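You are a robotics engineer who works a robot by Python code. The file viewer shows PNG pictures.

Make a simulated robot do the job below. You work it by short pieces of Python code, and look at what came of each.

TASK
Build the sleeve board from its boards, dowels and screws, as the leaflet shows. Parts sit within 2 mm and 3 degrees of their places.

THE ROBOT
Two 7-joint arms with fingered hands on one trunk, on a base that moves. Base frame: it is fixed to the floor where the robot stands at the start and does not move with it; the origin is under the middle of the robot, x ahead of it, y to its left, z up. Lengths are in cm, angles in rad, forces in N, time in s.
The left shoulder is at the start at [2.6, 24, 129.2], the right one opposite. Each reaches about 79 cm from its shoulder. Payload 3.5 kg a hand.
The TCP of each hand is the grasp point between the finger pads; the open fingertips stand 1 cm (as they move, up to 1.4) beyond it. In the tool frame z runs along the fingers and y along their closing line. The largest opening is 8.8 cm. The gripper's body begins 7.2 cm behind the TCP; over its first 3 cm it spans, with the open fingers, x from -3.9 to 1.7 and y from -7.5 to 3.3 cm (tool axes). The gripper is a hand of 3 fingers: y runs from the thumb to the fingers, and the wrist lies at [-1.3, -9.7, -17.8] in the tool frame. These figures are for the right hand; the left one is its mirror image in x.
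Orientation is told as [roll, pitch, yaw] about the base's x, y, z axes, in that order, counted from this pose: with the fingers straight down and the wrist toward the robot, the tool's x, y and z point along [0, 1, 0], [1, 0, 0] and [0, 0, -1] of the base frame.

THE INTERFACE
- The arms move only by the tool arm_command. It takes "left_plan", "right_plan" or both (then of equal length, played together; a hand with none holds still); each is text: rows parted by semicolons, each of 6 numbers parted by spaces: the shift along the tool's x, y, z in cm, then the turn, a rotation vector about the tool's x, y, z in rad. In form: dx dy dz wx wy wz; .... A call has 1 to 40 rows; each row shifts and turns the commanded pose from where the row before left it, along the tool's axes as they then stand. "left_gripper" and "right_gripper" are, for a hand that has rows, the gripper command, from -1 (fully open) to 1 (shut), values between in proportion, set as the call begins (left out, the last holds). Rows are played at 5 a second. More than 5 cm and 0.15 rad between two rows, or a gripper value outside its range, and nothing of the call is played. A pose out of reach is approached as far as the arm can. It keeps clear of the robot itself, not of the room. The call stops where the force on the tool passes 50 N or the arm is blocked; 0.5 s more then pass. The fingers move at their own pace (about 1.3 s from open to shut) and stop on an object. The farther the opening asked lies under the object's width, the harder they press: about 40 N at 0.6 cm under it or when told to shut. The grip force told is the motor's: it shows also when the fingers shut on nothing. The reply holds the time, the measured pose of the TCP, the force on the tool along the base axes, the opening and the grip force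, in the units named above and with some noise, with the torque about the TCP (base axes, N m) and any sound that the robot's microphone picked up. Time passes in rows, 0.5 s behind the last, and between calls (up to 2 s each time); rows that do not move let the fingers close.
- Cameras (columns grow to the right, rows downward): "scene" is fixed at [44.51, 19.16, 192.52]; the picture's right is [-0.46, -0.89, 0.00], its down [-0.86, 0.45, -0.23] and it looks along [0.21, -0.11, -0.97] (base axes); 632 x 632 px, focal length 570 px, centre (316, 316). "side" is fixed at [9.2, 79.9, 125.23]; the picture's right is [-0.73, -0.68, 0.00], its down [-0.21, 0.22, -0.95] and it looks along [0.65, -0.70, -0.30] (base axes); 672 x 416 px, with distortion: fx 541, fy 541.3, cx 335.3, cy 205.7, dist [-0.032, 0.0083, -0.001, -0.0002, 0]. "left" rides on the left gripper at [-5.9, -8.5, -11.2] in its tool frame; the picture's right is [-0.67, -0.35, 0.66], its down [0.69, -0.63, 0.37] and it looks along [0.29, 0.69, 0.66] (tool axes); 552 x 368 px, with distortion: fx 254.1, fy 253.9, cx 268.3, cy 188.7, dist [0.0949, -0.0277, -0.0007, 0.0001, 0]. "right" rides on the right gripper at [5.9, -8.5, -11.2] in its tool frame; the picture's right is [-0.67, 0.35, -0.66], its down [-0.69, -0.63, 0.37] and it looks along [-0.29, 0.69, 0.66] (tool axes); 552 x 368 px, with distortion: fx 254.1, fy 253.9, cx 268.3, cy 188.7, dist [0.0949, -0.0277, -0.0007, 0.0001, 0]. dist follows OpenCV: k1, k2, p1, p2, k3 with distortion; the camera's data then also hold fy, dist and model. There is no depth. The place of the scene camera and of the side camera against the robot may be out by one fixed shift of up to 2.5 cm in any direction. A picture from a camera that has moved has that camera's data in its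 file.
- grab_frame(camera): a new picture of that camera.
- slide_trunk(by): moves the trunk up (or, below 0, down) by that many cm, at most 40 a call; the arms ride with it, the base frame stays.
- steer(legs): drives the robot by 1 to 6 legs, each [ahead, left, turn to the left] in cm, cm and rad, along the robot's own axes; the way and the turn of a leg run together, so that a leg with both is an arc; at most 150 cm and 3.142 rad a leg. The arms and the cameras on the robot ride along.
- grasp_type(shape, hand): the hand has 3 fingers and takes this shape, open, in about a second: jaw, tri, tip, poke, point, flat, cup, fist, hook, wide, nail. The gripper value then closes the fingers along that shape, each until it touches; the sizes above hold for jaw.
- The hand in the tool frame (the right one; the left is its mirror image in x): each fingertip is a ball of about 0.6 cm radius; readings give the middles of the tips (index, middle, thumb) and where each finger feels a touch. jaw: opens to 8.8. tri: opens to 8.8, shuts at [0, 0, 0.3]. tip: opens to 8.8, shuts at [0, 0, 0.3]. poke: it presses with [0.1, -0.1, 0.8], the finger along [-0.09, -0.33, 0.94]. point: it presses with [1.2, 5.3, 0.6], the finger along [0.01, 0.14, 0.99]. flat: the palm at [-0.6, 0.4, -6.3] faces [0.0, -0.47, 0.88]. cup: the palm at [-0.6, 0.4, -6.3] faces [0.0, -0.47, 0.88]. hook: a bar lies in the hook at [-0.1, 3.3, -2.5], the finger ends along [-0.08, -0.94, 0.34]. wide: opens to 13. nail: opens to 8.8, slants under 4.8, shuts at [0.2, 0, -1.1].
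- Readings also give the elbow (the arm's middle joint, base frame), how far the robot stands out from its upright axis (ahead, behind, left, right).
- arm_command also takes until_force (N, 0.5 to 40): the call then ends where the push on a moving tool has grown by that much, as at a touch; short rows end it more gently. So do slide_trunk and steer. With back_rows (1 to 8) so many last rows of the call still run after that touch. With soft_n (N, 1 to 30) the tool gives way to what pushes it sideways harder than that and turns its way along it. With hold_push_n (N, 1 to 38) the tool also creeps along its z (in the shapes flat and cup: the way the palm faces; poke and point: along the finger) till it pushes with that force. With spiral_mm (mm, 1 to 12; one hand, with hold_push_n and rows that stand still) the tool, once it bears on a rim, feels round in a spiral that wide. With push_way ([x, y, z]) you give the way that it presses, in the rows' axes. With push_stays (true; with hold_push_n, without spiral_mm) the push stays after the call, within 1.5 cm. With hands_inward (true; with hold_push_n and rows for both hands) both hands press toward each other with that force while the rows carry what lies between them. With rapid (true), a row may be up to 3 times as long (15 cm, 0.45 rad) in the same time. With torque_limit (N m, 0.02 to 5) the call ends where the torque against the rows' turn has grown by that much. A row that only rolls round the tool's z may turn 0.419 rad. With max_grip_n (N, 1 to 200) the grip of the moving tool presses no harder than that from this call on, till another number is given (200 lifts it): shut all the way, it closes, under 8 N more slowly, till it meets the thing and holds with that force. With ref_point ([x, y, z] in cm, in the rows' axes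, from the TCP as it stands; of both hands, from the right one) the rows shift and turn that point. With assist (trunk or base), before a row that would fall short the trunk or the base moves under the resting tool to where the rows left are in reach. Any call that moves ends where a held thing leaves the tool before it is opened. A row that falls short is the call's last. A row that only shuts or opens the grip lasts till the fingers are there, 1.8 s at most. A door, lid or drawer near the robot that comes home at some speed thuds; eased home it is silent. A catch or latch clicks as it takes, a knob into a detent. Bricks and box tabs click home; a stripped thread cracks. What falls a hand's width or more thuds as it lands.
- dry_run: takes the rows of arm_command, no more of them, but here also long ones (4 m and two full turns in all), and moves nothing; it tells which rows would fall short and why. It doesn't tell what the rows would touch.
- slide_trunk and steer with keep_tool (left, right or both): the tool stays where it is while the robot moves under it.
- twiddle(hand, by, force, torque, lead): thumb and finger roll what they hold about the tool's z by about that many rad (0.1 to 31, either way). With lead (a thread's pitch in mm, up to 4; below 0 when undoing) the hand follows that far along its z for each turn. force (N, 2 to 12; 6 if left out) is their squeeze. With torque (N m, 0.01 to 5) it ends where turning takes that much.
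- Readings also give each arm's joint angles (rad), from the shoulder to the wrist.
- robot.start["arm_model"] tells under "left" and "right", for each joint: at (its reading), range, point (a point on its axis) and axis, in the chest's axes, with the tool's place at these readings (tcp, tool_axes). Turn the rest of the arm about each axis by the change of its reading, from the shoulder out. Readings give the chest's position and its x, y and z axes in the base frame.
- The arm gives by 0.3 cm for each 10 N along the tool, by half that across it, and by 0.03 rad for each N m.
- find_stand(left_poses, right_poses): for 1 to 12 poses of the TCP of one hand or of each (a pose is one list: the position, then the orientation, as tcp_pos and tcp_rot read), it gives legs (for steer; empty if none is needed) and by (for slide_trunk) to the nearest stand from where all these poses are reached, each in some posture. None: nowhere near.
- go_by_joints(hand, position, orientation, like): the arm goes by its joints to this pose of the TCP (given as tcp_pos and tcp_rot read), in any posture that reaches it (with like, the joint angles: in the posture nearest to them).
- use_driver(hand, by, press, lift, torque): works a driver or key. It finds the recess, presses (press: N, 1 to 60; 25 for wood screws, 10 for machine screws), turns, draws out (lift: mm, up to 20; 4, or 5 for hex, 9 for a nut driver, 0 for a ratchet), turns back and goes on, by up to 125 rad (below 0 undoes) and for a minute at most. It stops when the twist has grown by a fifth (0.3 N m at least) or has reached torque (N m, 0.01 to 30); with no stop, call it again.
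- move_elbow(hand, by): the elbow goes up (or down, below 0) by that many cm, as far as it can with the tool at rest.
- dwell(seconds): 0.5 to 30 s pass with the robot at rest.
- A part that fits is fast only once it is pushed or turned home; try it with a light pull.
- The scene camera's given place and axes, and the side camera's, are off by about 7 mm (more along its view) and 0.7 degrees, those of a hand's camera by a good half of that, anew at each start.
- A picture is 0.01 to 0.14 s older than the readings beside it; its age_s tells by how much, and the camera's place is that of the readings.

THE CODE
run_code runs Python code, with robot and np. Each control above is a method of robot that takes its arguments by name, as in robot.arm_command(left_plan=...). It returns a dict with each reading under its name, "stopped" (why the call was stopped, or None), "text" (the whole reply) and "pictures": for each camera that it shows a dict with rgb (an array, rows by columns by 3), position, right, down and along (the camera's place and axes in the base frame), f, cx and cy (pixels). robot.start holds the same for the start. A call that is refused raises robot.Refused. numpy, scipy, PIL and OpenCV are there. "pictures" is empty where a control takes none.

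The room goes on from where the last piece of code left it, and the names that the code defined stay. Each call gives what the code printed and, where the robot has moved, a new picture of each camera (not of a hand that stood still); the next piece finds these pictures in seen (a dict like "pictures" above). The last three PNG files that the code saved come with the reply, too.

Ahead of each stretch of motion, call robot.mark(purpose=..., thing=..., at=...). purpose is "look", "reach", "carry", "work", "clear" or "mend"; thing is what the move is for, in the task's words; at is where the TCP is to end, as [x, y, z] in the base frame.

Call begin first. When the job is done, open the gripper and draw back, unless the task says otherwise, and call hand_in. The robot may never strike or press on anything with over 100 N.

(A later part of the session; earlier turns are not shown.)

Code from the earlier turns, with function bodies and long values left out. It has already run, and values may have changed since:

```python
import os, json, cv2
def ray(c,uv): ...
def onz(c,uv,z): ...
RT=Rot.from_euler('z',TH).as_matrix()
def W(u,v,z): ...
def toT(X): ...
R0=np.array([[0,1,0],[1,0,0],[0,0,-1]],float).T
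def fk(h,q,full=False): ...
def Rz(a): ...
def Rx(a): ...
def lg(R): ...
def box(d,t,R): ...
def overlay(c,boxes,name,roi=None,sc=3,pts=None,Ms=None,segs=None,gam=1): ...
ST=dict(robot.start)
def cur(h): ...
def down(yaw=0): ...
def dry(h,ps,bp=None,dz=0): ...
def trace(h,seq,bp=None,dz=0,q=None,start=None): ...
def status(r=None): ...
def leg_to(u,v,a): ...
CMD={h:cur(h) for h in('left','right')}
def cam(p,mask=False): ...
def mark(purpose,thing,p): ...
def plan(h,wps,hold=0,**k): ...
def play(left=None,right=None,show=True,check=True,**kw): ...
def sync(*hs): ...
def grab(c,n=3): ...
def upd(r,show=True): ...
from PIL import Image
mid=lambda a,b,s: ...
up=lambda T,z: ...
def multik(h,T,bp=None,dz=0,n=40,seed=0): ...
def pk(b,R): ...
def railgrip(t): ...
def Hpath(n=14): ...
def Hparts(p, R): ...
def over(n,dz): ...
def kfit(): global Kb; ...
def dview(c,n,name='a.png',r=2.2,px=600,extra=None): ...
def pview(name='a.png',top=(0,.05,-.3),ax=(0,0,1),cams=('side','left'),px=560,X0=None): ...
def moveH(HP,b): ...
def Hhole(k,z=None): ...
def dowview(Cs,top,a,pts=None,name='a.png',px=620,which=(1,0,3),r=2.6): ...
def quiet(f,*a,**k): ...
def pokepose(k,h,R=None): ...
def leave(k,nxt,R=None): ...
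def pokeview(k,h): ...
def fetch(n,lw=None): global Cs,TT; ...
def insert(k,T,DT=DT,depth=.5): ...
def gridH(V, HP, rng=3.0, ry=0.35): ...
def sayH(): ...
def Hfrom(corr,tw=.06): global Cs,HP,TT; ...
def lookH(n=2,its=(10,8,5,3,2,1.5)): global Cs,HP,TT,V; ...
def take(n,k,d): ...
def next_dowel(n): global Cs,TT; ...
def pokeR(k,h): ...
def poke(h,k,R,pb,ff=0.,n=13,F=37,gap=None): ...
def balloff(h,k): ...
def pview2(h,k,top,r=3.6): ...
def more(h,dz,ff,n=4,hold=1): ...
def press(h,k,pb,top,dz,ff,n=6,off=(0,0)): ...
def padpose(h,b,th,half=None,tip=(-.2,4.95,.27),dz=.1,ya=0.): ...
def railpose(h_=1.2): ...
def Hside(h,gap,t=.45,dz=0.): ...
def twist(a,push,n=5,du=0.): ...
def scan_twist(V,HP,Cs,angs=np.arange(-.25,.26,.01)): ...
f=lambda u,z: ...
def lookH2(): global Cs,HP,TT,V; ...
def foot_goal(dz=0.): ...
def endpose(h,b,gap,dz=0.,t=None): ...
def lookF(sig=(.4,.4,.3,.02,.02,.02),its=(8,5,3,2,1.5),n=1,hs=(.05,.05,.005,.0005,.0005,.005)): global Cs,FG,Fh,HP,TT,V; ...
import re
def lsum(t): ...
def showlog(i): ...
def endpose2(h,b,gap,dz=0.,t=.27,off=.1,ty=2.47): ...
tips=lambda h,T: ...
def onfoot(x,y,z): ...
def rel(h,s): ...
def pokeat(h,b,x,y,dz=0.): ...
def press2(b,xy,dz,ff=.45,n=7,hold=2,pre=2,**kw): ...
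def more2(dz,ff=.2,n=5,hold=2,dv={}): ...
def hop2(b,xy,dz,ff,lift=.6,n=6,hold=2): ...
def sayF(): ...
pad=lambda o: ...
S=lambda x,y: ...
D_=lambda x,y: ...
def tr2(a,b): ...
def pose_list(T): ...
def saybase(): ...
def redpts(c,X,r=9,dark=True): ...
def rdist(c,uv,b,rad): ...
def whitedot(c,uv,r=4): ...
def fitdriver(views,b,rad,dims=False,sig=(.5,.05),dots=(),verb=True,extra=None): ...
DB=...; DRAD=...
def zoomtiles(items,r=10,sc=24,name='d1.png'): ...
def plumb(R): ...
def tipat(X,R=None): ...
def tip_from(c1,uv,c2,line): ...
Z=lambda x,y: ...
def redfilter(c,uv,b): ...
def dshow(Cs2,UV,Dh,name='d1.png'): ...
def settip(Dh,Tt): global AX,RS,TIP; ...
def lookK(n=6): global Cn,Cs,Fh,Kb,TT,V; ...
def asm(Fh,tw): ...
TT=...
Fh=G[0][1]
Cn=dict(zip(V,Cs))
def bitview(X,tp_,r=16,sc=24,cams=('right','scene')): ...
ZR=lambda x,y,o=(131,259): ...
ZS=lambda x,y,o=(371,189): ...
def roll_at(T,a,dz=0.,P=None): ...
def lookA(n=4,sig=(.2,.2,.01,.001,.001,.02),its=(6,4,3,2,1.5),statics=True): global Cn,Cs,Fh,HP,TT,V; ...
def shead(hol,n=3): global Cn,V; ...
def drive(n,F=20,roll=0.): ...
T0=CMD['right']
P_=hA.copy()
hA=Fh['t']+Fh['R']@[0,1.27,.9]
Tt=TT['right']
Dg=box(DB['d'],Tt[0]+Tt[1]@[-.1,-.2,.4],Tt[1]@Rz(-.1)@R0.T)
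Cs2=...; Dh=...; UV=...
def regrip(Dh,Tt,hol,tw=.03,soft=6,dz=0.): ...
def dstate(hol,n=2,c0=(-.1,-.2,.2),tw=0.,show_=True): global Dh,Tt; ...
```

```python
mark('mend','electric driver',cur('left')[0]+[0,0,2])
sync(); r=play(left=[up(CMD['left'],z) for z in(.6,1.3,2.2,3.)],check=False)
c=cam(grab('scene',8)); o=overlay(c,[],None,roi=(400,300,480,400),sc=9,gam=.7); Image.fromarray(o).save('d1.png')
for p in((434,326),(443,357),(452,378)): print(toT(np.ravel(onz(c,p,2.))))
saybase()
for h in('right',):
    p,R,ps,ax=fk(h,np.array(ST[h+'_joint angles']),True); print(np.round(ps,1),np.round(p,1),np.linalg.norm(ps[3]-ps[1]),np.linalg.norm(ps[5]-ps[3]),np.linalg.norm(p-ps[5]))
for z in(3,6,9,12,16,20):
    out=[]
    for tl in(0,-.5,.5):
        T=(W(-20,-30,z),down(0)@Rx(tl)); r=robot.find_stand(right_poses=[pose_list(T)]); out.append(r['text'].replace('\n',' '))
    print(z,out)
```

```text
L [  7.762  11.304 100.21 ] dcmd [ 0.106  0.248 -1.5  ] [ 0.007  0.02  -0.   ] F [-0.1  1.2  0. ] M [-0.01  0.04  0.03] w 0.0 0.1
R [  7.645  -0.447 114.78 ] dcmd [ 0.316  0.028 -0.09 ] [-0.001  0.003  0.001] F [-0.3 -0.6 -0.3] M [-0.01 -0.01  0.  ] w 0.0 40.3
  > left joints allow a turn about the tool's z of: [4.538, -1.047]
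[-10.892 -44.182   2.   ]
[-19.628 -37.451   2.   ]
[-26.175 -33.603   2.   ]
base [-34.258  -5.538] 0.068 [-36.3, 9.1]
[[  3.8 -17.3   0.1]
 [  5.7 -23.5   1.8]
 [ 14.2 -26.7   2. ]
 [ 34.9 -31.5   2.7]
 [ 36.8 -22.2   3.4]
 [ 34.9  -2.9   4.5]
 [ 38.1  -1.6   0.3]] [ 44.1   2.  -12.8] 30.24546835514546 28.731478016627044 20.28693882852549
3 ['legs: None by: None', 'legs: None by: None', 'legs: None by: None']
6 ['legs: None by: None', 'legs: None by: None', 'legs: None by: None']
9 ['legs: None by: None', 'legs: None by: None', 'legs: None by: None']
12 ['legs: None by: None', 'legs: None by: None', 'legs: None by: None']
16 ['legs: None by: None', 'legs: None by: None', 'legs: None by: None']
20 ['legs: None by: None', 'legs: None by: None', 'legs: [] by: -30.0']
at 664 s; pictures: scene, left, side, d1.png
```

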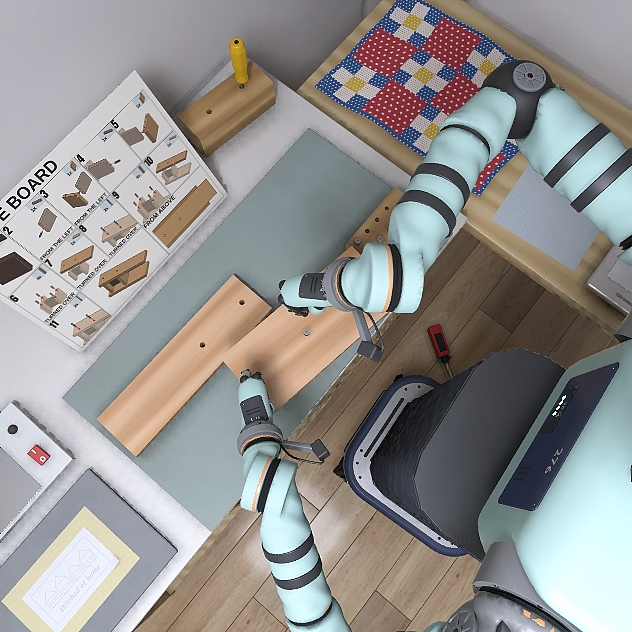

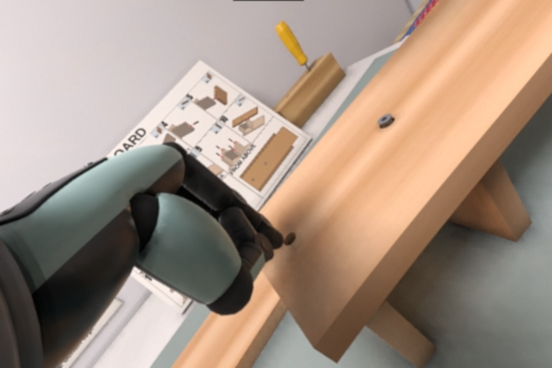

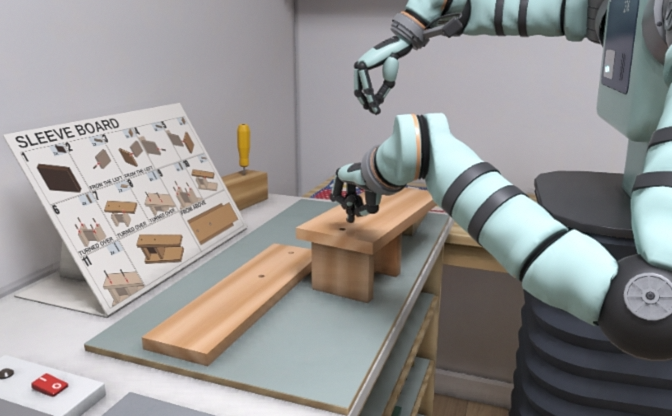

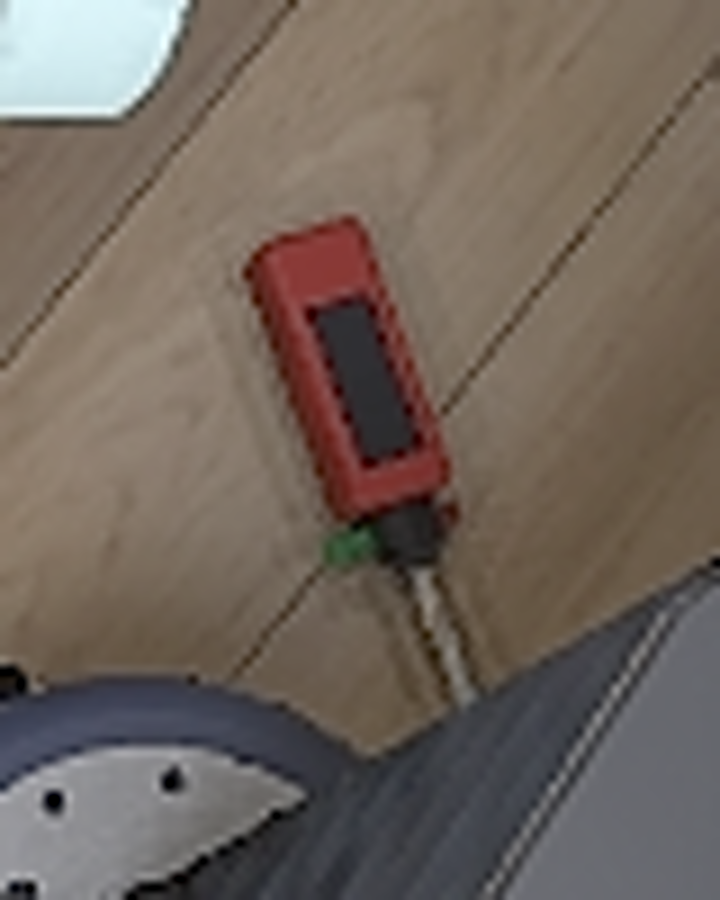

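```python
import time
for z in(19,18,17,16,15,14,13):
    out=[]
    for tl in(.35,.5,.65):
        T=(W(-22,-32,z),down(0)@Rx(tl)); r=robot.find_stand(right_poses=[pose_list(T)]); out.append(r['text'].replace('\n',' '))
    print(z,out)
for z in(20,15,10,3):
    print(z,dry('right',[(W(-10,-35,100),cur('right')[1]),(W(-22,-32,z),down(0)@Rx(.5))]))
print(robot.start['arm_model']['right']); print([k for k in robot.start.keys()])
```

```text
19 ['legs: None by: None', 'legs: None by: None', 'legs: None by: None']
18 ['legs: None by: None', 'legs: None by: None', 'legs: None by: None']
17 ['legs: None by: None', 'legs: None by: None', 'legs: None by: None']
16 ['legs: None by: None', 'legs: None by: None', 'legs: None by: None']
15 ['legs: None by: None', 'legs: None by: None', 'legs: None by: None']
14 ['legs: None by: None', 'legs: None by: None', 'legs: None by: None']
13 ['legs: None by: None', 'legs: None by: None', 'legs: None by: None']
20 right hand would fall short: row 1, 2 (row 1: joint 4 at its end (1 is at the shoulder); short by 25.1 cm and 0.0 rad; the last pose is in reach with the trunk moved by -30.0 cm; with assist the robot looks for a place from which the rows are in reach)
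right fingertips at the last pose, as now bent (base frame): [[47.9, -29.0, 20.0], [48.6, -30.3, 19.9], [48.7, -29.3, 19.9]]
15 right hand would fall short: row 1, 2 (row 1: joint 4 at its end (1 is at the shoulder); short by 25.1 cm and 0.0 rad; the last pose is in reach with the trunk moved by -35.0 cm; with assist the robot looks for a place from which the rows are in reach)
right fingertips at the last pose, as now bent (base frame): [[47.9, -29.0, 15.0], [48.6, -30.3, 14.9], [48.7, -29.3, 14.9]]
10 right hand would fall short: row 1, 2 (row 1: joint 4 at its end (1 is at the shoulder); short by 25.1 cm and 0.0 rad; no clear posture reaches the last pose from here; with assist the robot looks for a place from which the rows are in reach)
right fingertips at the last pose, as now bent (base frame): [[47.9, -29.0, 10.0], [48.6, -30.3, 9.9], [48.7, -29.3, 9.9]]
3 right hand would fall short: row 1, 2 (row 1: joint 4 at its end (1 is at the shoulder); short by 25.1 cm and 0.0 rad; no clear posture reaches the last pose from here; with assist the robot looks for a place from which the rows are in reach)
right fingertips at the last pose, as now bent (base frame): [[47.9, -29.0, 3.0], [48.6, -30.3, 2.9], [48.7, -29.4, 2.9]]
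{'at': [0.56601, -0.17436, 0.28501, 2.25409, 1.05872, -2.8407, 1.01631], 'range': [[-1.15192, 2.96706], [-0.40143, 2.56563], [-2.56563, 2.56563], [0.03491, 2.51327], [-2.86234, 2.86234], [-2.86234, 2.86234], [-3.00197, 3.00197]], 'point': [[3.76, -17.3, 0.12], [4.83, -23.95, 0.41], [9.15, -22.01, -7.28], [21.78, -17.83, -23.88], [27.91, -19.65, -16.74], [35.28, -24.08, 0.7], [38.7, -24.08, -3.6]], 'axis': [[-0.0005, -0.9553, 0.2955], [-0.8431, -0.1585, -0.5139], [0.4787, 0.2146, -0.8514], [-0.0017, -0.9695, -0.2453], [0.3787, -0.2276, 0.8971], [0.8873, -0.4562, 0.0672], [0.6228, -0.0004, -0.7824]], 'slides': [False, False, False, False, False, False, False], 'tcp': [45.43, -22.82, -16.82], 'tool_axes': [[0.0004, 1.0, -0.0002], [0.9997, -0.0004, 0.0265], [0.0265, -0.0002, -0.9996]]}
['stopped', 'text', 'clock', 'left_tcp_pos', 'left_tcp_rot', 'left_contact_force', 'left_ft_torque', 'left_grip_width', 'left_gripper_force', 'left_shape', 'left_fingertips', 'left_joint angles', 'left_elbow', 'right_tcp_pos', 'right_tcp_rot', 'right_contact_force', 'right_ft_torque', 'right_grip_width', 'right_gripper_force', 'right_shape', 'right_fingertips', 'right_joint angles', 'right_elbow', 'trunk travel left (down, up)', 'robot x, y, heading', 'stands out', 'chest position', 'chest axes', 'pictures', 'arm_model']
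at 664 s; pictures: scene, side
```

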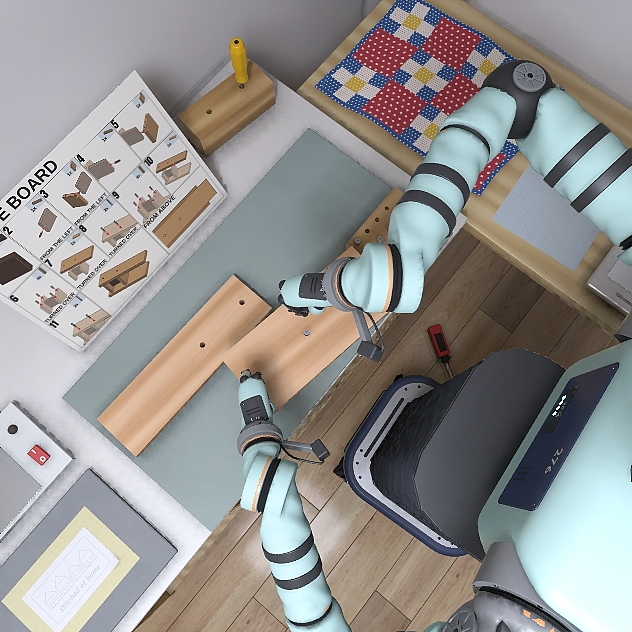

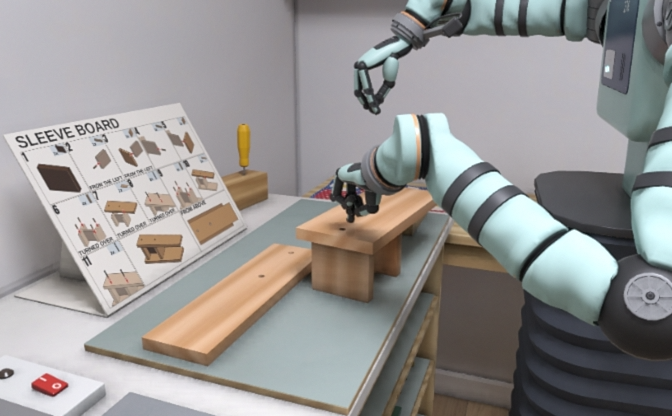

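```python
x_,y_,a=ST['robot x, y, heading']; Rb_=Rz(a); bo=np.array([x_,y_,0.])
def lowtest(f,l,z,R):
    t=dry('right',[(bo+Rb_@[f,l,z],R)]); m=re.search(r'trunk moved by (-?[\d.]+)',t); return m.group(1) if m else ('ok' if 'every row' in t else '-')
Rl_=Rb_@R0@Rx(.5)
for z in(15,14,13,12):
    print(z,[(f,lowtest(f,-28,z,Rl_)) for f in(-5,0,5,10,15,20,25,30,35)])
for z in(20,25,30):
    print(z,[(f,lowtest(f,-26,z,Rl_)) for f in(10,20,30,35,40,45,50)])
```

```text
15 [(-5, '-35.0'), (0, '-35.0'), (5, '-35.0'), (10, '-35.0'), (15, '-35.0'), (20, '-35.0'), (25, '-35.0'), (30, '-35.0'), (35, '-35.0')]
14 [(-5, '-35.0'), (0, '-35.0'), (5, '-35.0'), (10, '-35.0'), (15, '-35.0'), (20, '-35.0'), (25, '-35.0'), (30, '-35.0'), (35, '-35.0')]
13 [(-5, '-35.0'), (0, '-35.0'), (5, '-35.0'), (10, '-35.0'), (15, '-35.0'), (20, '-35.0'), (25, '-35.0'), (30, '-35.0'), (35, '-35.0')]
12 [(-5, '-'), (0, '-35.0'), (5, '-35.0'), (10, '-35.0'), (15, '-35.0'), (20, '-35.0'), (25, '-35.0'), (30, '-35.0'), (35, '-35.0')]
20 [(10, '-30.0'), (20, '-35.0'), (30, '-35.0'), (35, '-35.0'), (40, '-35.0'), (45, '-35.0'), (50, '-35.0')]
25 [(10, '-30.0'), (20, '-30.0'), (30, '-30.0'), (35, '-30.0'), (40, '-35.0'), (45, '-35.0'), (50, '-35.0')]
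30 [(10, '-25.0'), (20, '-25.0'), (30, '-25.0'), (35, '-30.0'), (40, '-30.0'), (45, '-30.0'), (50, '-35.0')]
at 664 s; pictures: scene, side
```

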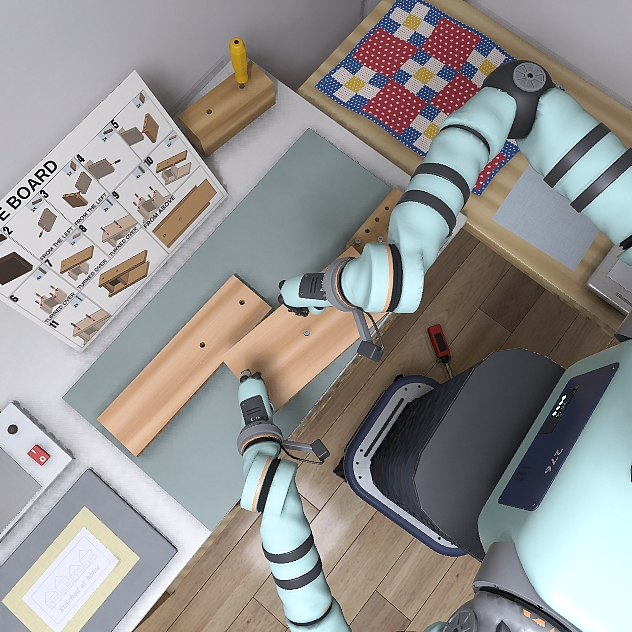

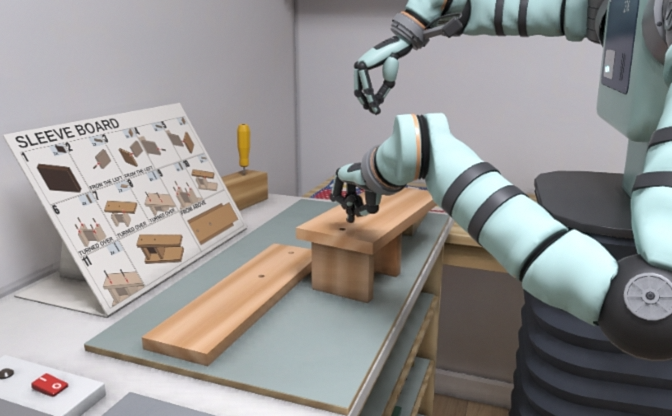

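```python
for z in(11,10,9,8,7,6,5):
    print(z,[(f,lowtest(f,-27,z,Rl_)) for f in(5,10,15,20,25,30,35,40,45)])
```

```text
11 [(5, '-35.0'), (10, '-35.0'), (15, '-35.0'), (20, '-35.0'), (25, '-35.0'), (30, '-35.0'), (35, '-'), (40, '-'), (45, '-')]
10 [(5, '-'), (10, '-'), (15, '-'), (20, '-'), (25, '-'), (30, '-'), (35, '-'), (40, '-'), (45, '-')]
9 [(5, '-'), (10, '-'), (15, '-'), (20, '-'), (25, '-'), (30, '-'), (35, '-'), (40, '-'), (45, '-')]
8 [(5, '-'), (10, '-'), (15, '-'), (20, '-'), (25, '-'), (30, '-'), (35, '-'), (40, '-'), (45, '-')]
7 [(5, '-'), (10, '-'), (15, '-'), (20, '-'), (25, '-'), (30, '-'), (35, '-'), (40, '-'), (45, '-')]
6 [(5, '-'), (10, '-'), (15, '-'), (20, '-'), (25, '-'), (30, '-'), (35, '-'), (40, '-'), (45, '-')]
5 [(5, '-'), (10, '-'), (15, '-'), (20, '-'), (25, '-'), (30, '-'), (35, '-'), (40, '-'), (45, '-')]
at 664 s; pictures: scene, side
```

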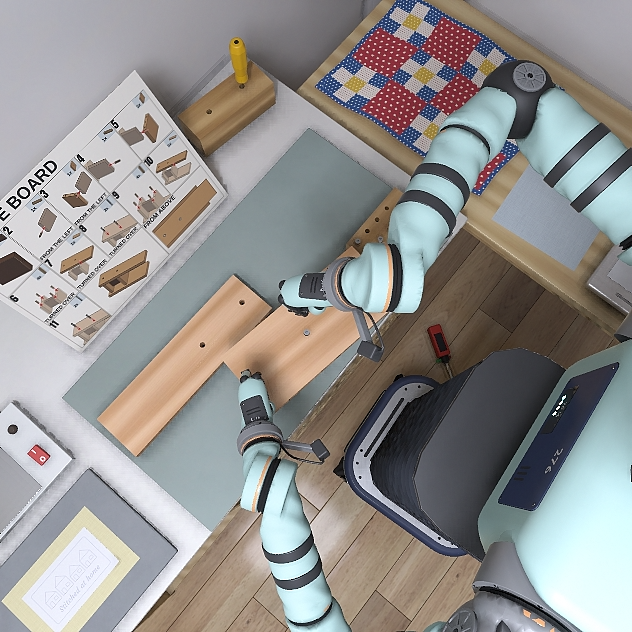

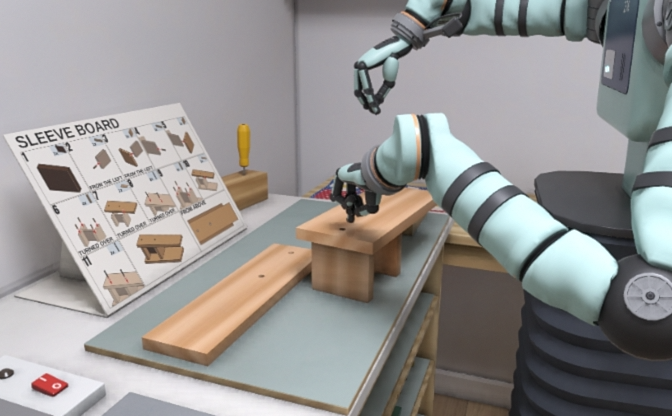

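```python
def zmin(f,l,R,lo=0,hi=40):
    if lowtest(f,l,hi,R)=='-': return None
    for i in range(7):
        m=(lo+hi)/2
        if lowtest(f,l,m,R)=='-': lo=m
        else: hi=m
    return round(hi,1)
t0_=time.time()
print('l=-27',[(f,zmin(f,-27,Rl_)) for f in(-15,-5,5,15,20,30,40,50,60)])
print('f=20',[(l,zmin(20,l,Rl_)) for l in(-33,-40,-50,-60)])
print('f=35',[(l,zmin(35,l,Rl_)) for l in(-24,-12,0,10)])
print('tilt',[(t,zmin(18,-30,Rb_@R0@Rx(t))) for t in(-.5,0,.25,.5,.8,1.1,1.5)],time.time()-t0_)
```

```text
l=-27 [(-15, 17.5), (-5, 12.8), (5, 10.6), (15, 10.6), (20, 10.6), (30, 10.3), (40, 13.4), (50, 18.8), (60, 20.0)]
f=20 [(-33, 9.7), (-40, 11.2), (-50, 15.6), (-60, 20.6)]
f=35 [(-24, 11.6), (-12, 12.5), (0, 16.2), (10, 22.2)]
tilt [(-0.5, 20.3), (0, 12.2), (0.25, 10.0), (0.5, 9.1), (0.8, 10.6), (1.1, 14.1), (1.5, 21.2)] 232.17632627487183
at 664 s; pictures: scene, side
```

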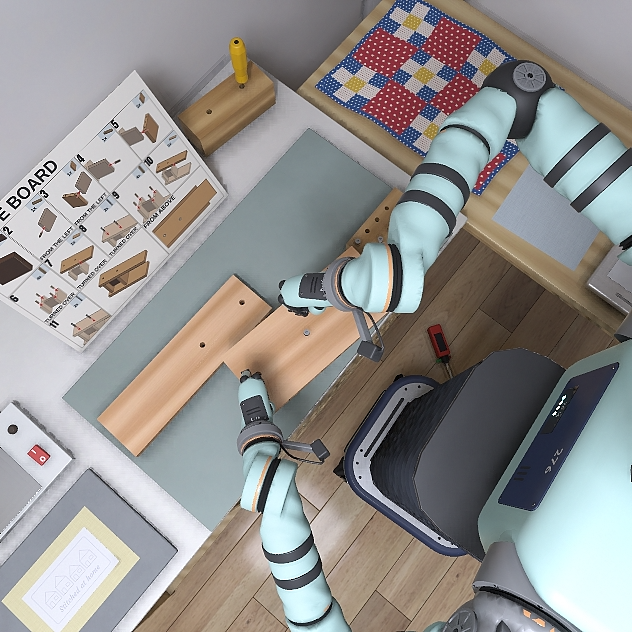

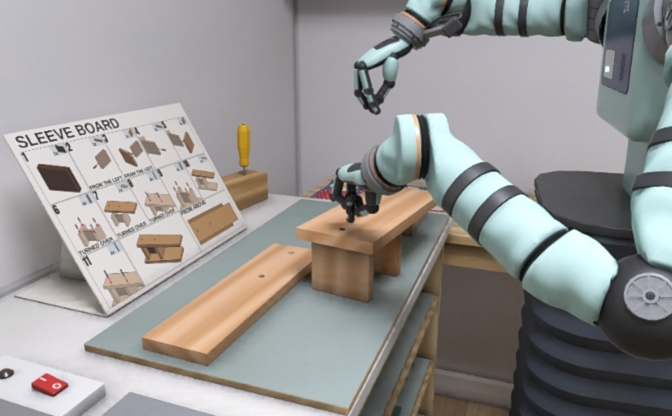

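```python
cS=cam(grab('scene',10)); cD=cam(grab('side',6))
def onv(c,uv,v):
    d=ray(c,uv)[0]; n=RT[:,1]; return c['t']+d*((W(0,v,0)-c['t'])@n)/(d@n)
Image.fromarray(overlay(cD,[],None,roi=(380,170,560,416),sc=4,gam=.6)).save('d2.png')
for p in((470,229),(470,243),(470,269)): print([np.round(toT(onv(cD,p,v)),1) for v in(-43,-45)])
a0=np.ravel(onz(cS,(400+305/9,300+240/9),3.)); a1=np.ravel(onz(cS,(400+462/9,300+690/9),2.05)); print(toT(a0),toT(a1))
e=(a0-a1)*[1,1,0]; e/=np.linalg.norm(e)
Df=box(DB['d'],a0*[1,1,0]-e*5.4+[0,0,2.05],np.c_[np.cross([0,0,1],e),[0,0,1],e])
Df,_,Cs2,UV=fitdriver([dict(cS,sig=(.001,.00001))],Df,DRAD,sig=(.7,.1),extra=lambda g,C:np.r_[(g['t'][2]-2.05)/.01,g['R'][2,0]/.002,g['R'][2,2]/.002,np.cross(g['R'][:,2],a1-g['t'])[2]/.1])
print('centre',toT(Df['t']),'axis',Df['R'][:,2]@RT,'tip',toT(Df['t']-Df['R'][:,2]*16.6),'back',toT(Df['t']+Df['R'][:,2]*5.4))
dshow(Cs2,UV,Df)
Image.fromarray(cv2.resize(robot.start['pictures']['scene']['rgb'],None,fx=1.3,fy=1.3)).save('d3.png')
```

```text
[array([ -4.6, -43. ,  81.8]), array([ -4.4, -45. ,  81.1])]
[array([ -4.8, -43. ,  78.2]), array([ -4.7, -45. ,  77.5])]
[array([ -5.4, -43. ,  71.5]), array([ -5.2, -45. ,  70.6])]
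[-10.976 -43.667   3.   ] [-25.733 -33.812   2.05 ]
driver [-15.083 -40.814   2.05 ] [1.43  0.769 0.769] [ 4.114  4.103 10.767] 0.58
   46 med 0.063 [-0. -0.  0. -0.  0. -0.]
centre [-15.083 -40.814   2.05 ] axis [ 0.834 -0.551  0.   ] tip [-28.934 -31.664   2.049] back [-10.578 -43.79    2.05 ]
at 664 s; pictures: d2.png, d1.png, d3.png
```

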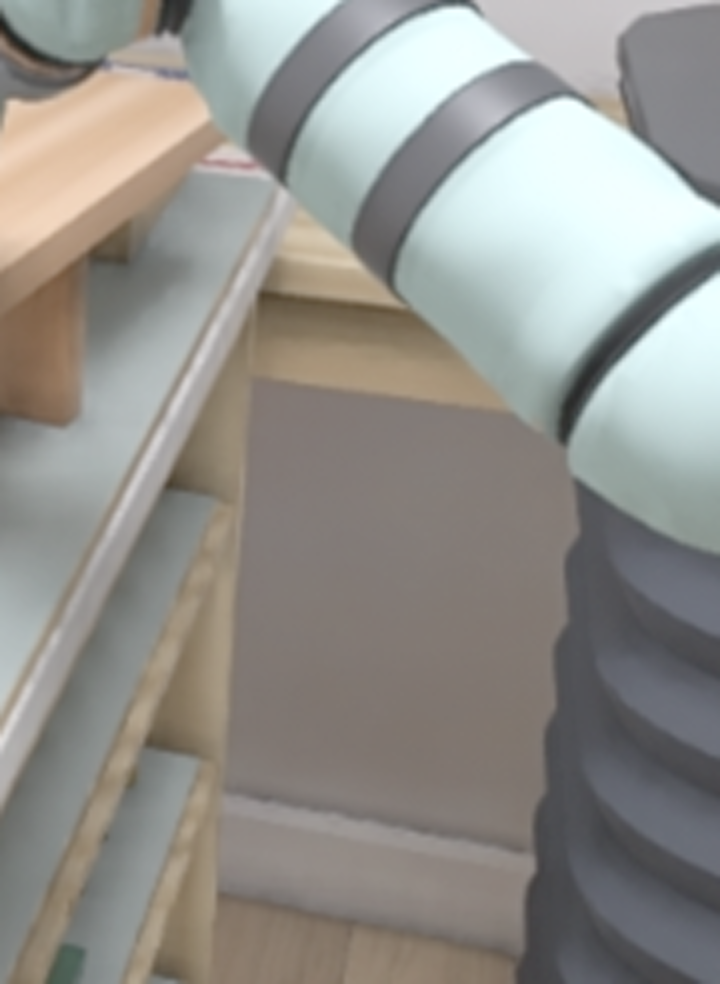

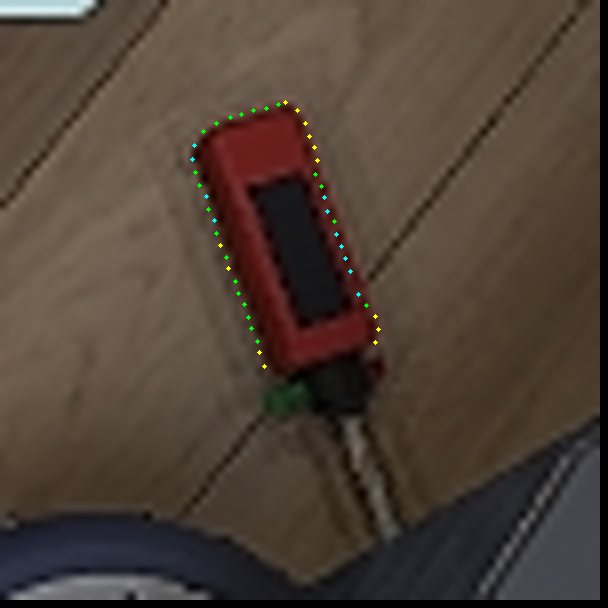

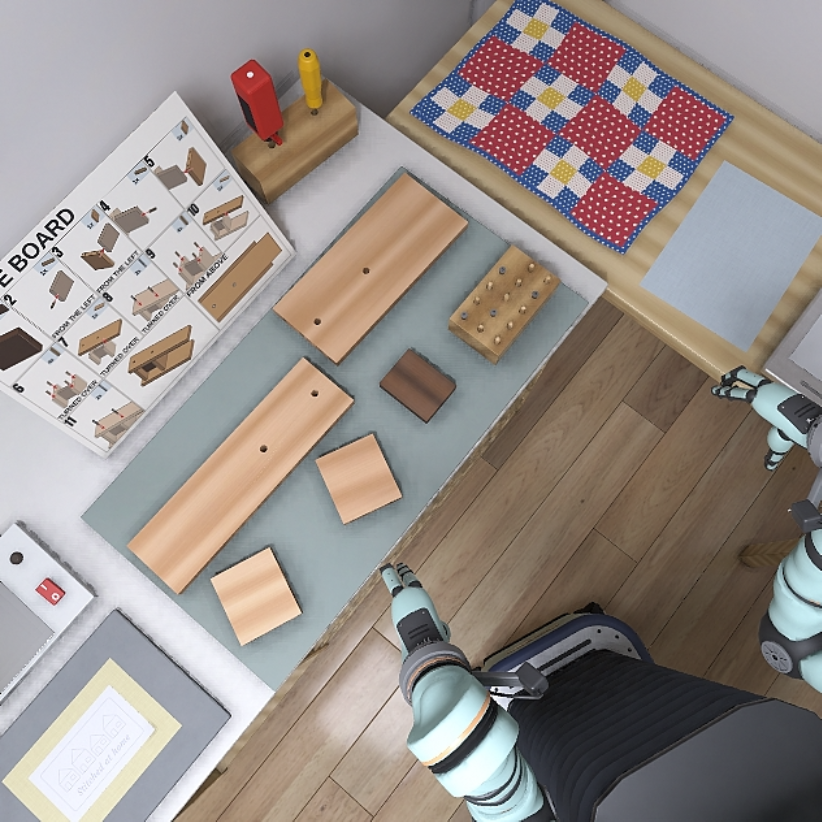

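```python
print(toT(np.zeros(3)))
mark('mend','electric driver',W(-35,-26,60))
r=robot.steer(legs=[leg_to(-56,5,0.)]); upd(r,False); sync(); saybase()
r=robot.grasp_type(shape='flat',hand='right'); upd(r,False); status(r); print(ST['right_fingertips'],ST['right_joint angles'],ST['left_joint angles'],ST['stands out'])
```

```text
[-55.124  13.982   0.   ]
base [-55.716   5.074] 0.007 [-36.3, 9.1]
L [-13.205  18.806 100.22 ] dcmd [ 0.04  -0.289 -0.11 ] [0.002 0.002 0.002] F [-0.1  0.   0. ] M [-0.01 -0.01  0.  ] w 0.0 0.1
R [-14.046   7.319 114.62 ] dcmd [ 0.283 -0.153 -0.21 ] [0.003 0.003 0.   ] F [-0.5  0.9 -0.4] M [-0.02 -0.01 -0.01] w 8.04 0.1
[[1.19, 7.66, -1.6], [-1.04, 8.51, -1.2], [3.65, 4.38, -3.7]] [1.478, 0.654, -1.182, 2.033, 1.496, -1.74, 1.84] [0.176, 0.574, -0.325, 2.138, 0.983, -1.175, 0.433] [51.2, 25.8, 46.7, 37.0]
at 667 s; pictures: scene, right, left, side
```

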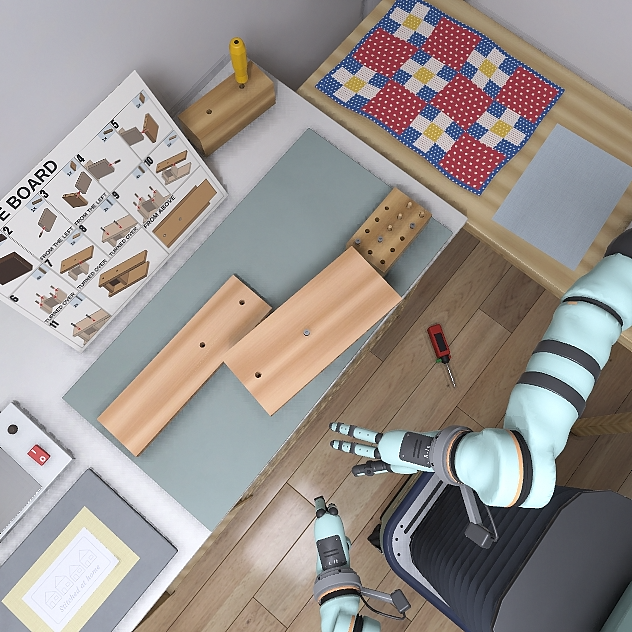

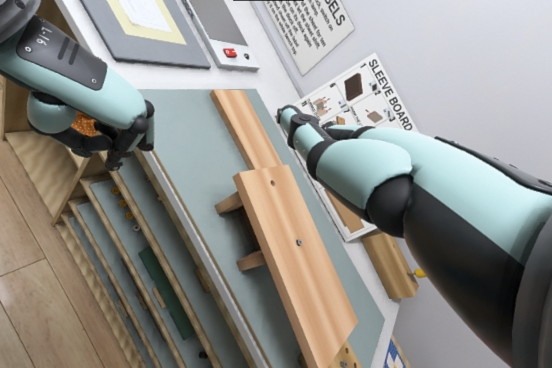

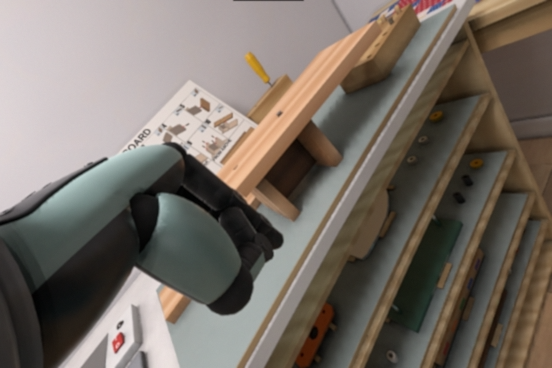

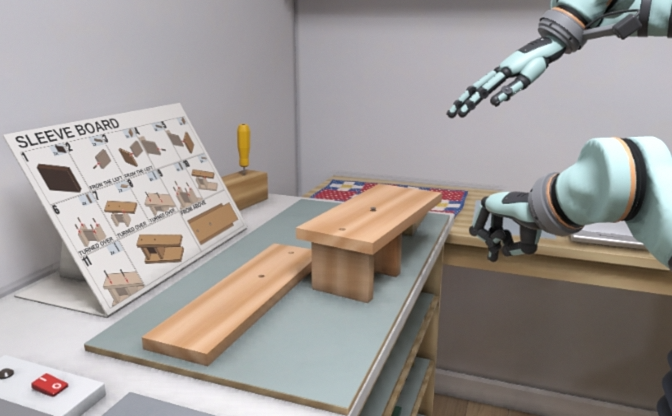

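```python
FT=np.array([-1.04,8.51,-1.2]); FI=np.array([1.19,7.66,-1.6])
def bpos():
    x_,y_,a=ST['robot x, y, heading']; return np.array([x_,y_,0.]),Rz(a)
def B_(f,l,z): o,R=bpos(); return o+R@[f,l,z]
def flatR(ya,t=.83): return down(ya)@Rx(t)
def flatat(X,R): return X-R@FT,R
print('right')
R1=flatR(2.56)
seq=[(B_(42,-15,100),flatR(.9,.2)),(B_(34,-28,80),flatR(1.5,.5)),(B_(25,-32,66),flatR(2.1,.75)),flatat(B_(20,-32,55),R1)]
trace('right',seq); multik('right',seq[-1],n=30)
print(dry('right',seq))
print('left')
seqL=[(B_(34,26,97),down(-.5)),(B_(24,36,90),down(-.5))]
trace('left',seqL); print(dry('left',seqL))
```

```text
right
[ 0.99  1.02 -1.13  1.95  1.53 -1.22  0.59] 0.00 0.000 elbow [-31. -39. 123.] wrist [-16. -15. 119.]
[ 0.68  0.99 -1.31  1.66  1.42 -1.09 -0.33] 0.00 0.000 elbow [-37. -41. 116.] wrist [-20. -23. 100.]
[ 0.45  0.78 -1.51  1.41  0.82 -0.94 -0.63] 0.00 0.000 elbow [-41. -37. 108.] wrist [-32. -22.  86.]
[ 0.41  0.7  -1.65  1.09  0.53 -0.6  -1.  ] 0.00 0.000 elbow [-42. -35. 106.] wrist [-35. -27.  80.]
   [ 0.69  0.58 -2.26  1.08  0.37 -0.47 -0.35] elbow [-36. -32. 108.] wrist [-35. -27.  80.]
   [-0.11 -0.03  0.32  1.07  2.86  0.89  0.04] elbow [-55. -19.  99.] wrist [-35. -27.  80.]
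   [ 0.27  0.69 -1.36  1.09  0.55 -0.66 -1.25] elbow [-46. -36. 105.] wrist [-35. -27.  80.]
every row is in reach
right fingertips at the last pose, as now bent (base frame): [[33.8, -32.2, 56.1], [34.0, -30.0, 55.2], [34.0, -34.7, 59.9]]
left
[-0.05  0.89 -0.19  2.28  1.19 -1.4   0.55] 0.00 0.000 elbow [-54.  52. 109.] wrist [-30.  37. 115.]
[-0.6   0.95  0.05  2.18  1.26 -0.9  -0.07] 0.00 0.000 elbow [-67.  53. 115.] wrist [-40.  47. 108.]
every row is in reach
left fingertips at the last pose, as now bent (base frame): [[10.5, 34.1, 89.8], [10.4, 35.1, 94.0], [10.3, 33.8, 93.4]]
at 667 s; pictures: scene, side
```

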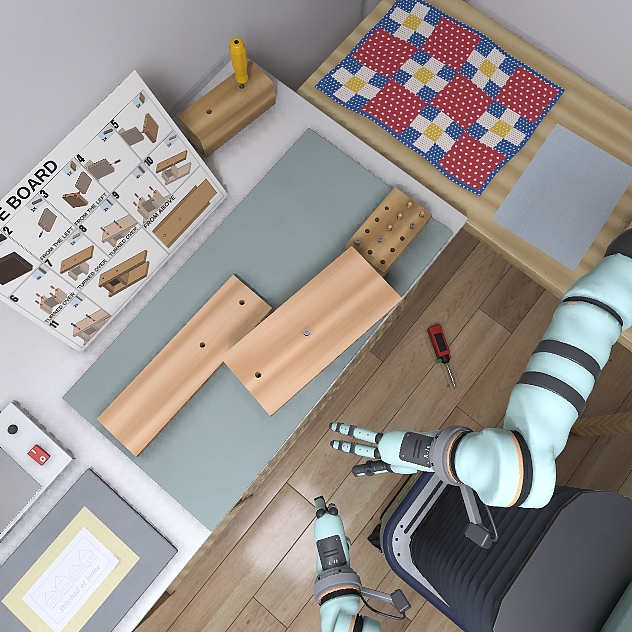

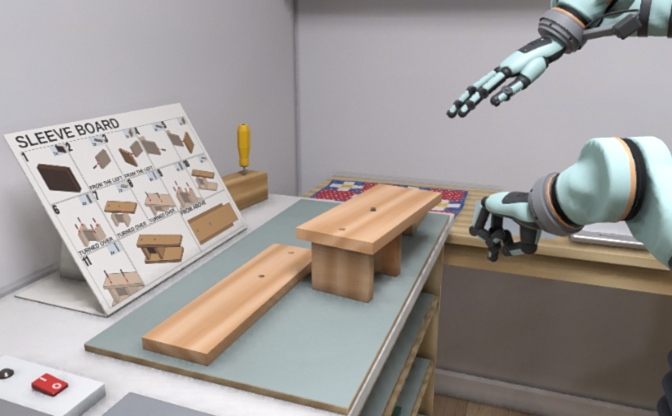

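```python
seq=[(B_(42,-15,100),flatR(.9,.2)),(B_(33,-28,80),flatR(1.5,.5)),(B_(24,-31,64),flatR(2.1,.75)),flatat(B_(18,-30,49.5),R1)]
seqL=[(B_(37,24,92),down(-.5)),(B_(26,32,70),down(-.4)@Rx(.3))]
trace('right',seq); trace('left',seqL)
PR=plan('right',seq,v=4.5,w=.14,blend=5); PL=plan('left',seqL,v=3,w=.1,blend=5); print(len(PR),len(PL))
mark('mend','electric driver',seq[-1][0])
r=play(left=PL,right=PR)
def sayarms():
    for h in('left','right'): print(h,np.round(ST[h+'_joint angles'],2),'elbow',np.round(toT(np.array(ST[h+'_elbow']))))
    print('chest',toT(np.array(ST['chest position'])),'pitch %.3f'%np.arcsin(-ST['chest axes'][0][2]),ST['trunk travel left (down, up)'],ST['stands out'])
sayarms()
```

```text
[ 0.99  1.02 -1.13  1.95  1.53 -1.22  0.59] 0.00 0.000 elbow [-31. -39. 123.] wrist [-16. -15. 119.]
[ 0.67  1.   -1.32  1.7   1.4  -1.08 -0.3 ] 0.00 0.000 elbow [-37. -41. 116.] wrist [-21. -23. 100.]
[ 0.43  0.71 -1.53  1.32  0.78 -0.91 -0.62] 0.00 0.000 elbow [-42. -36. 107.] wrist [-33. -21.  84.]
[ 0.36  0.42 -1.72  0.64  0.5  -0.38 -1.05] 0.00 0.000 elbow [-44. -28. 102.] wrist [-37. -25.  74.]
[ 0.03  0.76 -0.31  2.1   1.05 -1.32  0.46] 0.00 0.000 elbow [-52.  49. 106.] wrist [-27.  35. 110.]
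[-0.15  0.64 -0.43  1.55  0.83 -0.92  0.13] 0.00 0.000 elbow [-57.  46. 104.] wrist [-33.  40.  90.]
22 16
L [-29.822  37.074  69.79 ] dcmd [ 0.114 -0.169 -0.21 ] [0.001 0.002 0.002] F [-0.5  1.2  0.4] M [0.04 0.01 0.03] w 0.0 0.0
R [-32.417 -29.476  54.9  ] dcmd [ 0.117 -0.153 -0.07 ] [0.001 0.002 0.   ] F [ 0.7 -0.3 -0.1] M [0.01 0.01 0.01] w 0.02 0.1
  > left joints allow a turn about the tool's z of: [4.363, -1.396]
  > right joints allow a turn about the tool's z of: [0.873, -0.524]
left [-0.15  0.65 -0.45  1.55  0.82 -0.92  0.15] elbow [-57.  46. 104.]
right [ 0.37  0.44 -1.74  0.67  0.5  -0.38 -1.02] elbow [-44. -29. 102.]
chest [-58.248   4.922 128.86 ] pitch 0.024 [-36.3, 9.1] [32.2, 25.8, 48.7, 40.1]
at 672 s; pictures: scene, right, left, side
```

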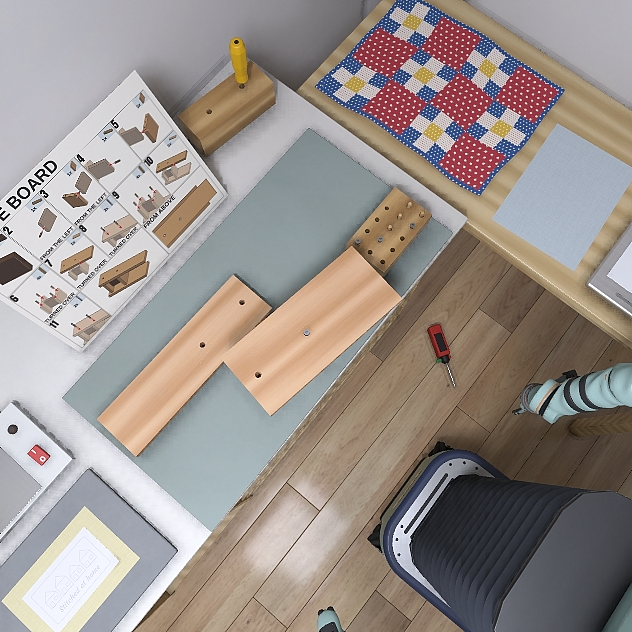

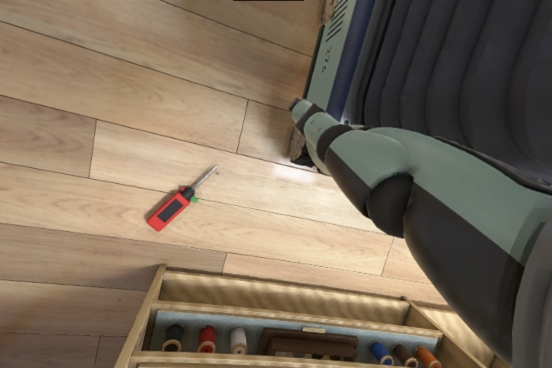

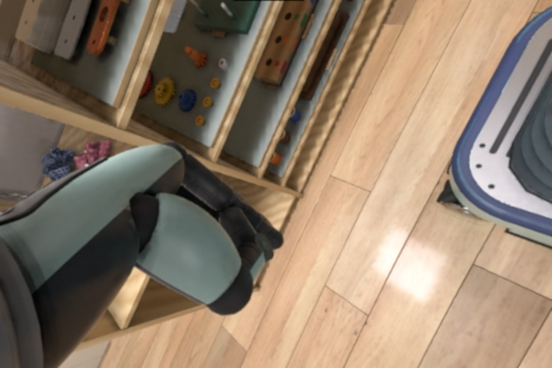

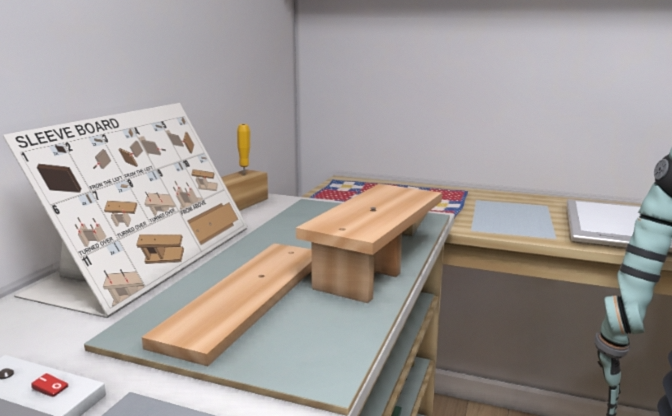

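```python
mark('mend','electric driver',cur('right')[0]-[0,0,36])
r=robot.slide_trunk(by=-30,until_force=8); upd(r,False); sync(); status(r); sayarms()
if not r.get('stopped') and toT(np.array(ST['right_elbow']))[1]>-33:
    r=robot.slide_trunk(by=ST['trunk travel left (down, up)'][0]-.5,until_force=8); upd(r,False); sync(); status(r); sayarms()
```

```text
L [-30.002  37.085  40.05 ] dcmd [0. 0. 0.] [0. 0. 0.] F [ 0.1 -0.3  0. ] M [-0.01  0.02  0.  ] w 0.0 0.0
R [-32.664 -29.469  24.9  ] dcmd [0. 0. 0.] [0. 0. 0.] F [ 1.1 -0.2 -0.3] M [ 0.01 -0.01  0.02] w 0.02 0.1
left [-0.18  0.81 -0.36  1.91  0.64 -0.83  0.36] elbow [-55.  50.  76.]
right [ 0.35  0.72 -1.3   1.22  0.1  -0.71 -0.85] elbow [-41. -36.  70.]
chest [-47.134   4.968  96.65 ] pitch 0.398 [-6.3, 39.1] [32.2, 25.8, 52.8, 47.9]
at 692 s; pictures: scene, right, left, side
```

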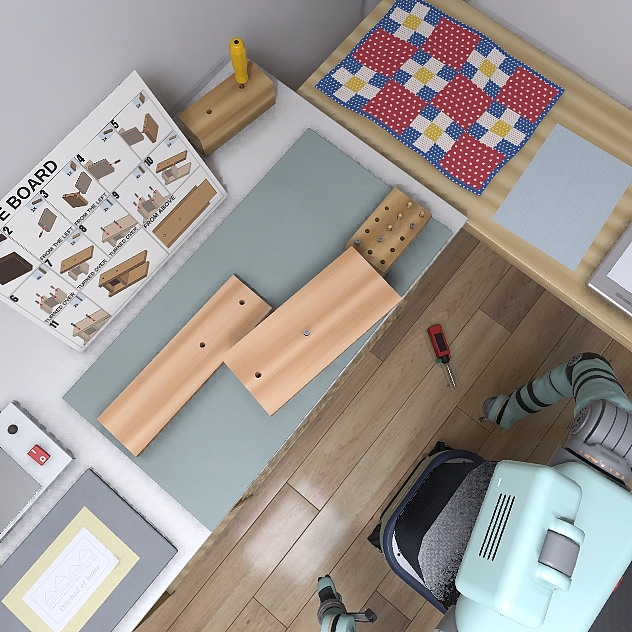

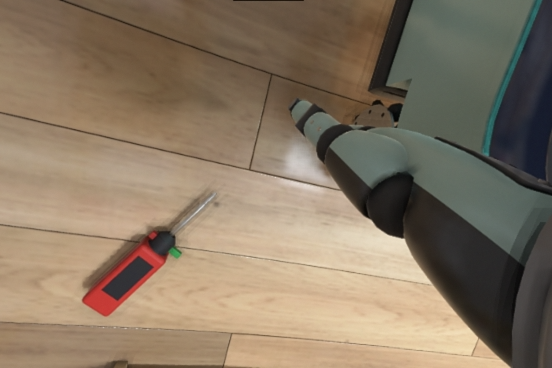

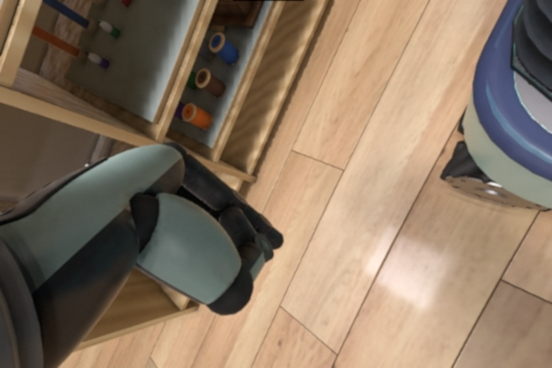

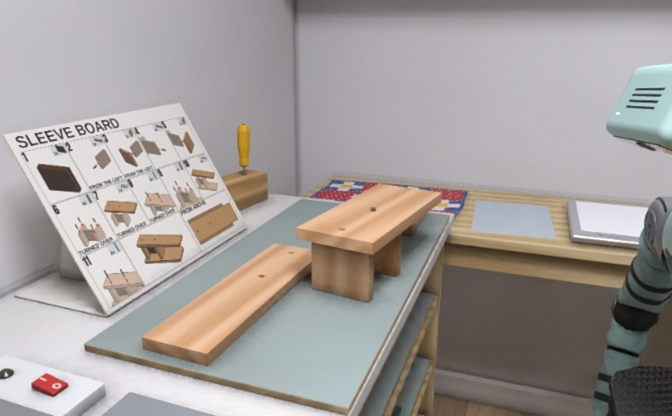

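```python
def ftip(T=None,t=FT): T=cur('right') if T is None else T; return T[0]+T[1]@t
print(toT(ftip())); trace('right',[flatat(B_(18,-30,13.2),R1)])
r=play(right=plan('right',[flatat(B_(18,-30,13.2),R1)],v=2.)); sayarms()
r=robot.slide_trunk(by=ST['trunk travel left (down, up)'][0]-.3); upd(r,False); sync(); status(r); sayarms(); print(toT(ftip()))
for z in(4,3,2,1,0.5): print(z,dry('right',[flatat(B_(21,-29,z),R1)]).split('\n')[0][:170])
```

```text
[-37.644 -24.957  19.443]
[ 0.41  0.41 -1.3   0.59 -0.12 -0.35 -0.82] 0.00 0.000 elbow [-41. -28.  66.] wrist [-37. -25.  38.]
L [-29.968  37.114  40.   ] dcmd [ 0.034  0.029 -0.05 ] [0. 0. 0.] F [ 0.7  0.2 -0.3] M [-0.01 -0.02 -0.03] w 0.0 0.1
R [-32.484 -29.198  18.61 ] dcmd [ 0.05   0.125 -0.06 ] [0.002 0.001 0.002] F [ 0.5 -1.1  0.5] M [ 0.02 -0.01  0.01] w 0.02 0.0
  > right joints allow a turn about the tool's z of: [0.175, -0.524]
left [-0.18  0.81 -0.36  1.92  0.64 -0.84  0.36] elbow [-55.  50.  76.]
right [ 0.41  0.45 -1.29  0.66 -0.09 -0.39 -0.85] elbow [-41. -29.  66.]
chest [-46.958   5.023  96.47 ] pitch 0.403 [-6.3, 39.1] [32.2, 25.8, 52.9, 39.8]
L [-29.911  37.144  33.75 ] dcmd [0. 0. 0.] [0. 0. 0.] F [0.1 0.2 0.5] M [ 0.   -0.04 -0.01] w 0.0 0.1
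R [-32.428 -29.222  12.45 ] dcmd [0. 0. 0.] [0. 0. 0.] F [-0.2  0.1 -0.6] M [0.04 0.01 0.02] w 0.02 0.0
  > right hand out of reach, approached as far as the arm can: row 1
left [-0.21  0.86 -0.3   2.05  0.56 -0.81  0.44] elbow [-53.  51.  71.]
right [ 0.37  0.57 -1.1   0.95 -0.12 -0.54 -0.91] elbow [-41. -32.  59.]
chest [-43.418   5.094  88.3  ] pitch 0.540 [0.0, 45.5] [36.8, 25.8, 54.1, 44.3]
[-37.376 -24.695   6.975]
4 every row is in reach
3 every row is in reach
2 right hand would fall short: row 1 (row 1: the arm is stretched; short by 0.9 cm and 0.0 rad; no clear posture reaches the last pose from here; with assist the robot look
1 right hand would fall short: row 1 (row 1: the arm is stretched; short by 2.1 cm and 0.0 rad; no clear posture reaches the last pose from here; with assist the robot look
0.5 right hand would fall short: row 1 (row 1: the arm is stretched; short by 2.5 cm and 0.0 rad; no clear posture reaches the last pose from here; with assist the robot look
at 694 s; pictures: scene, right, left, side
```

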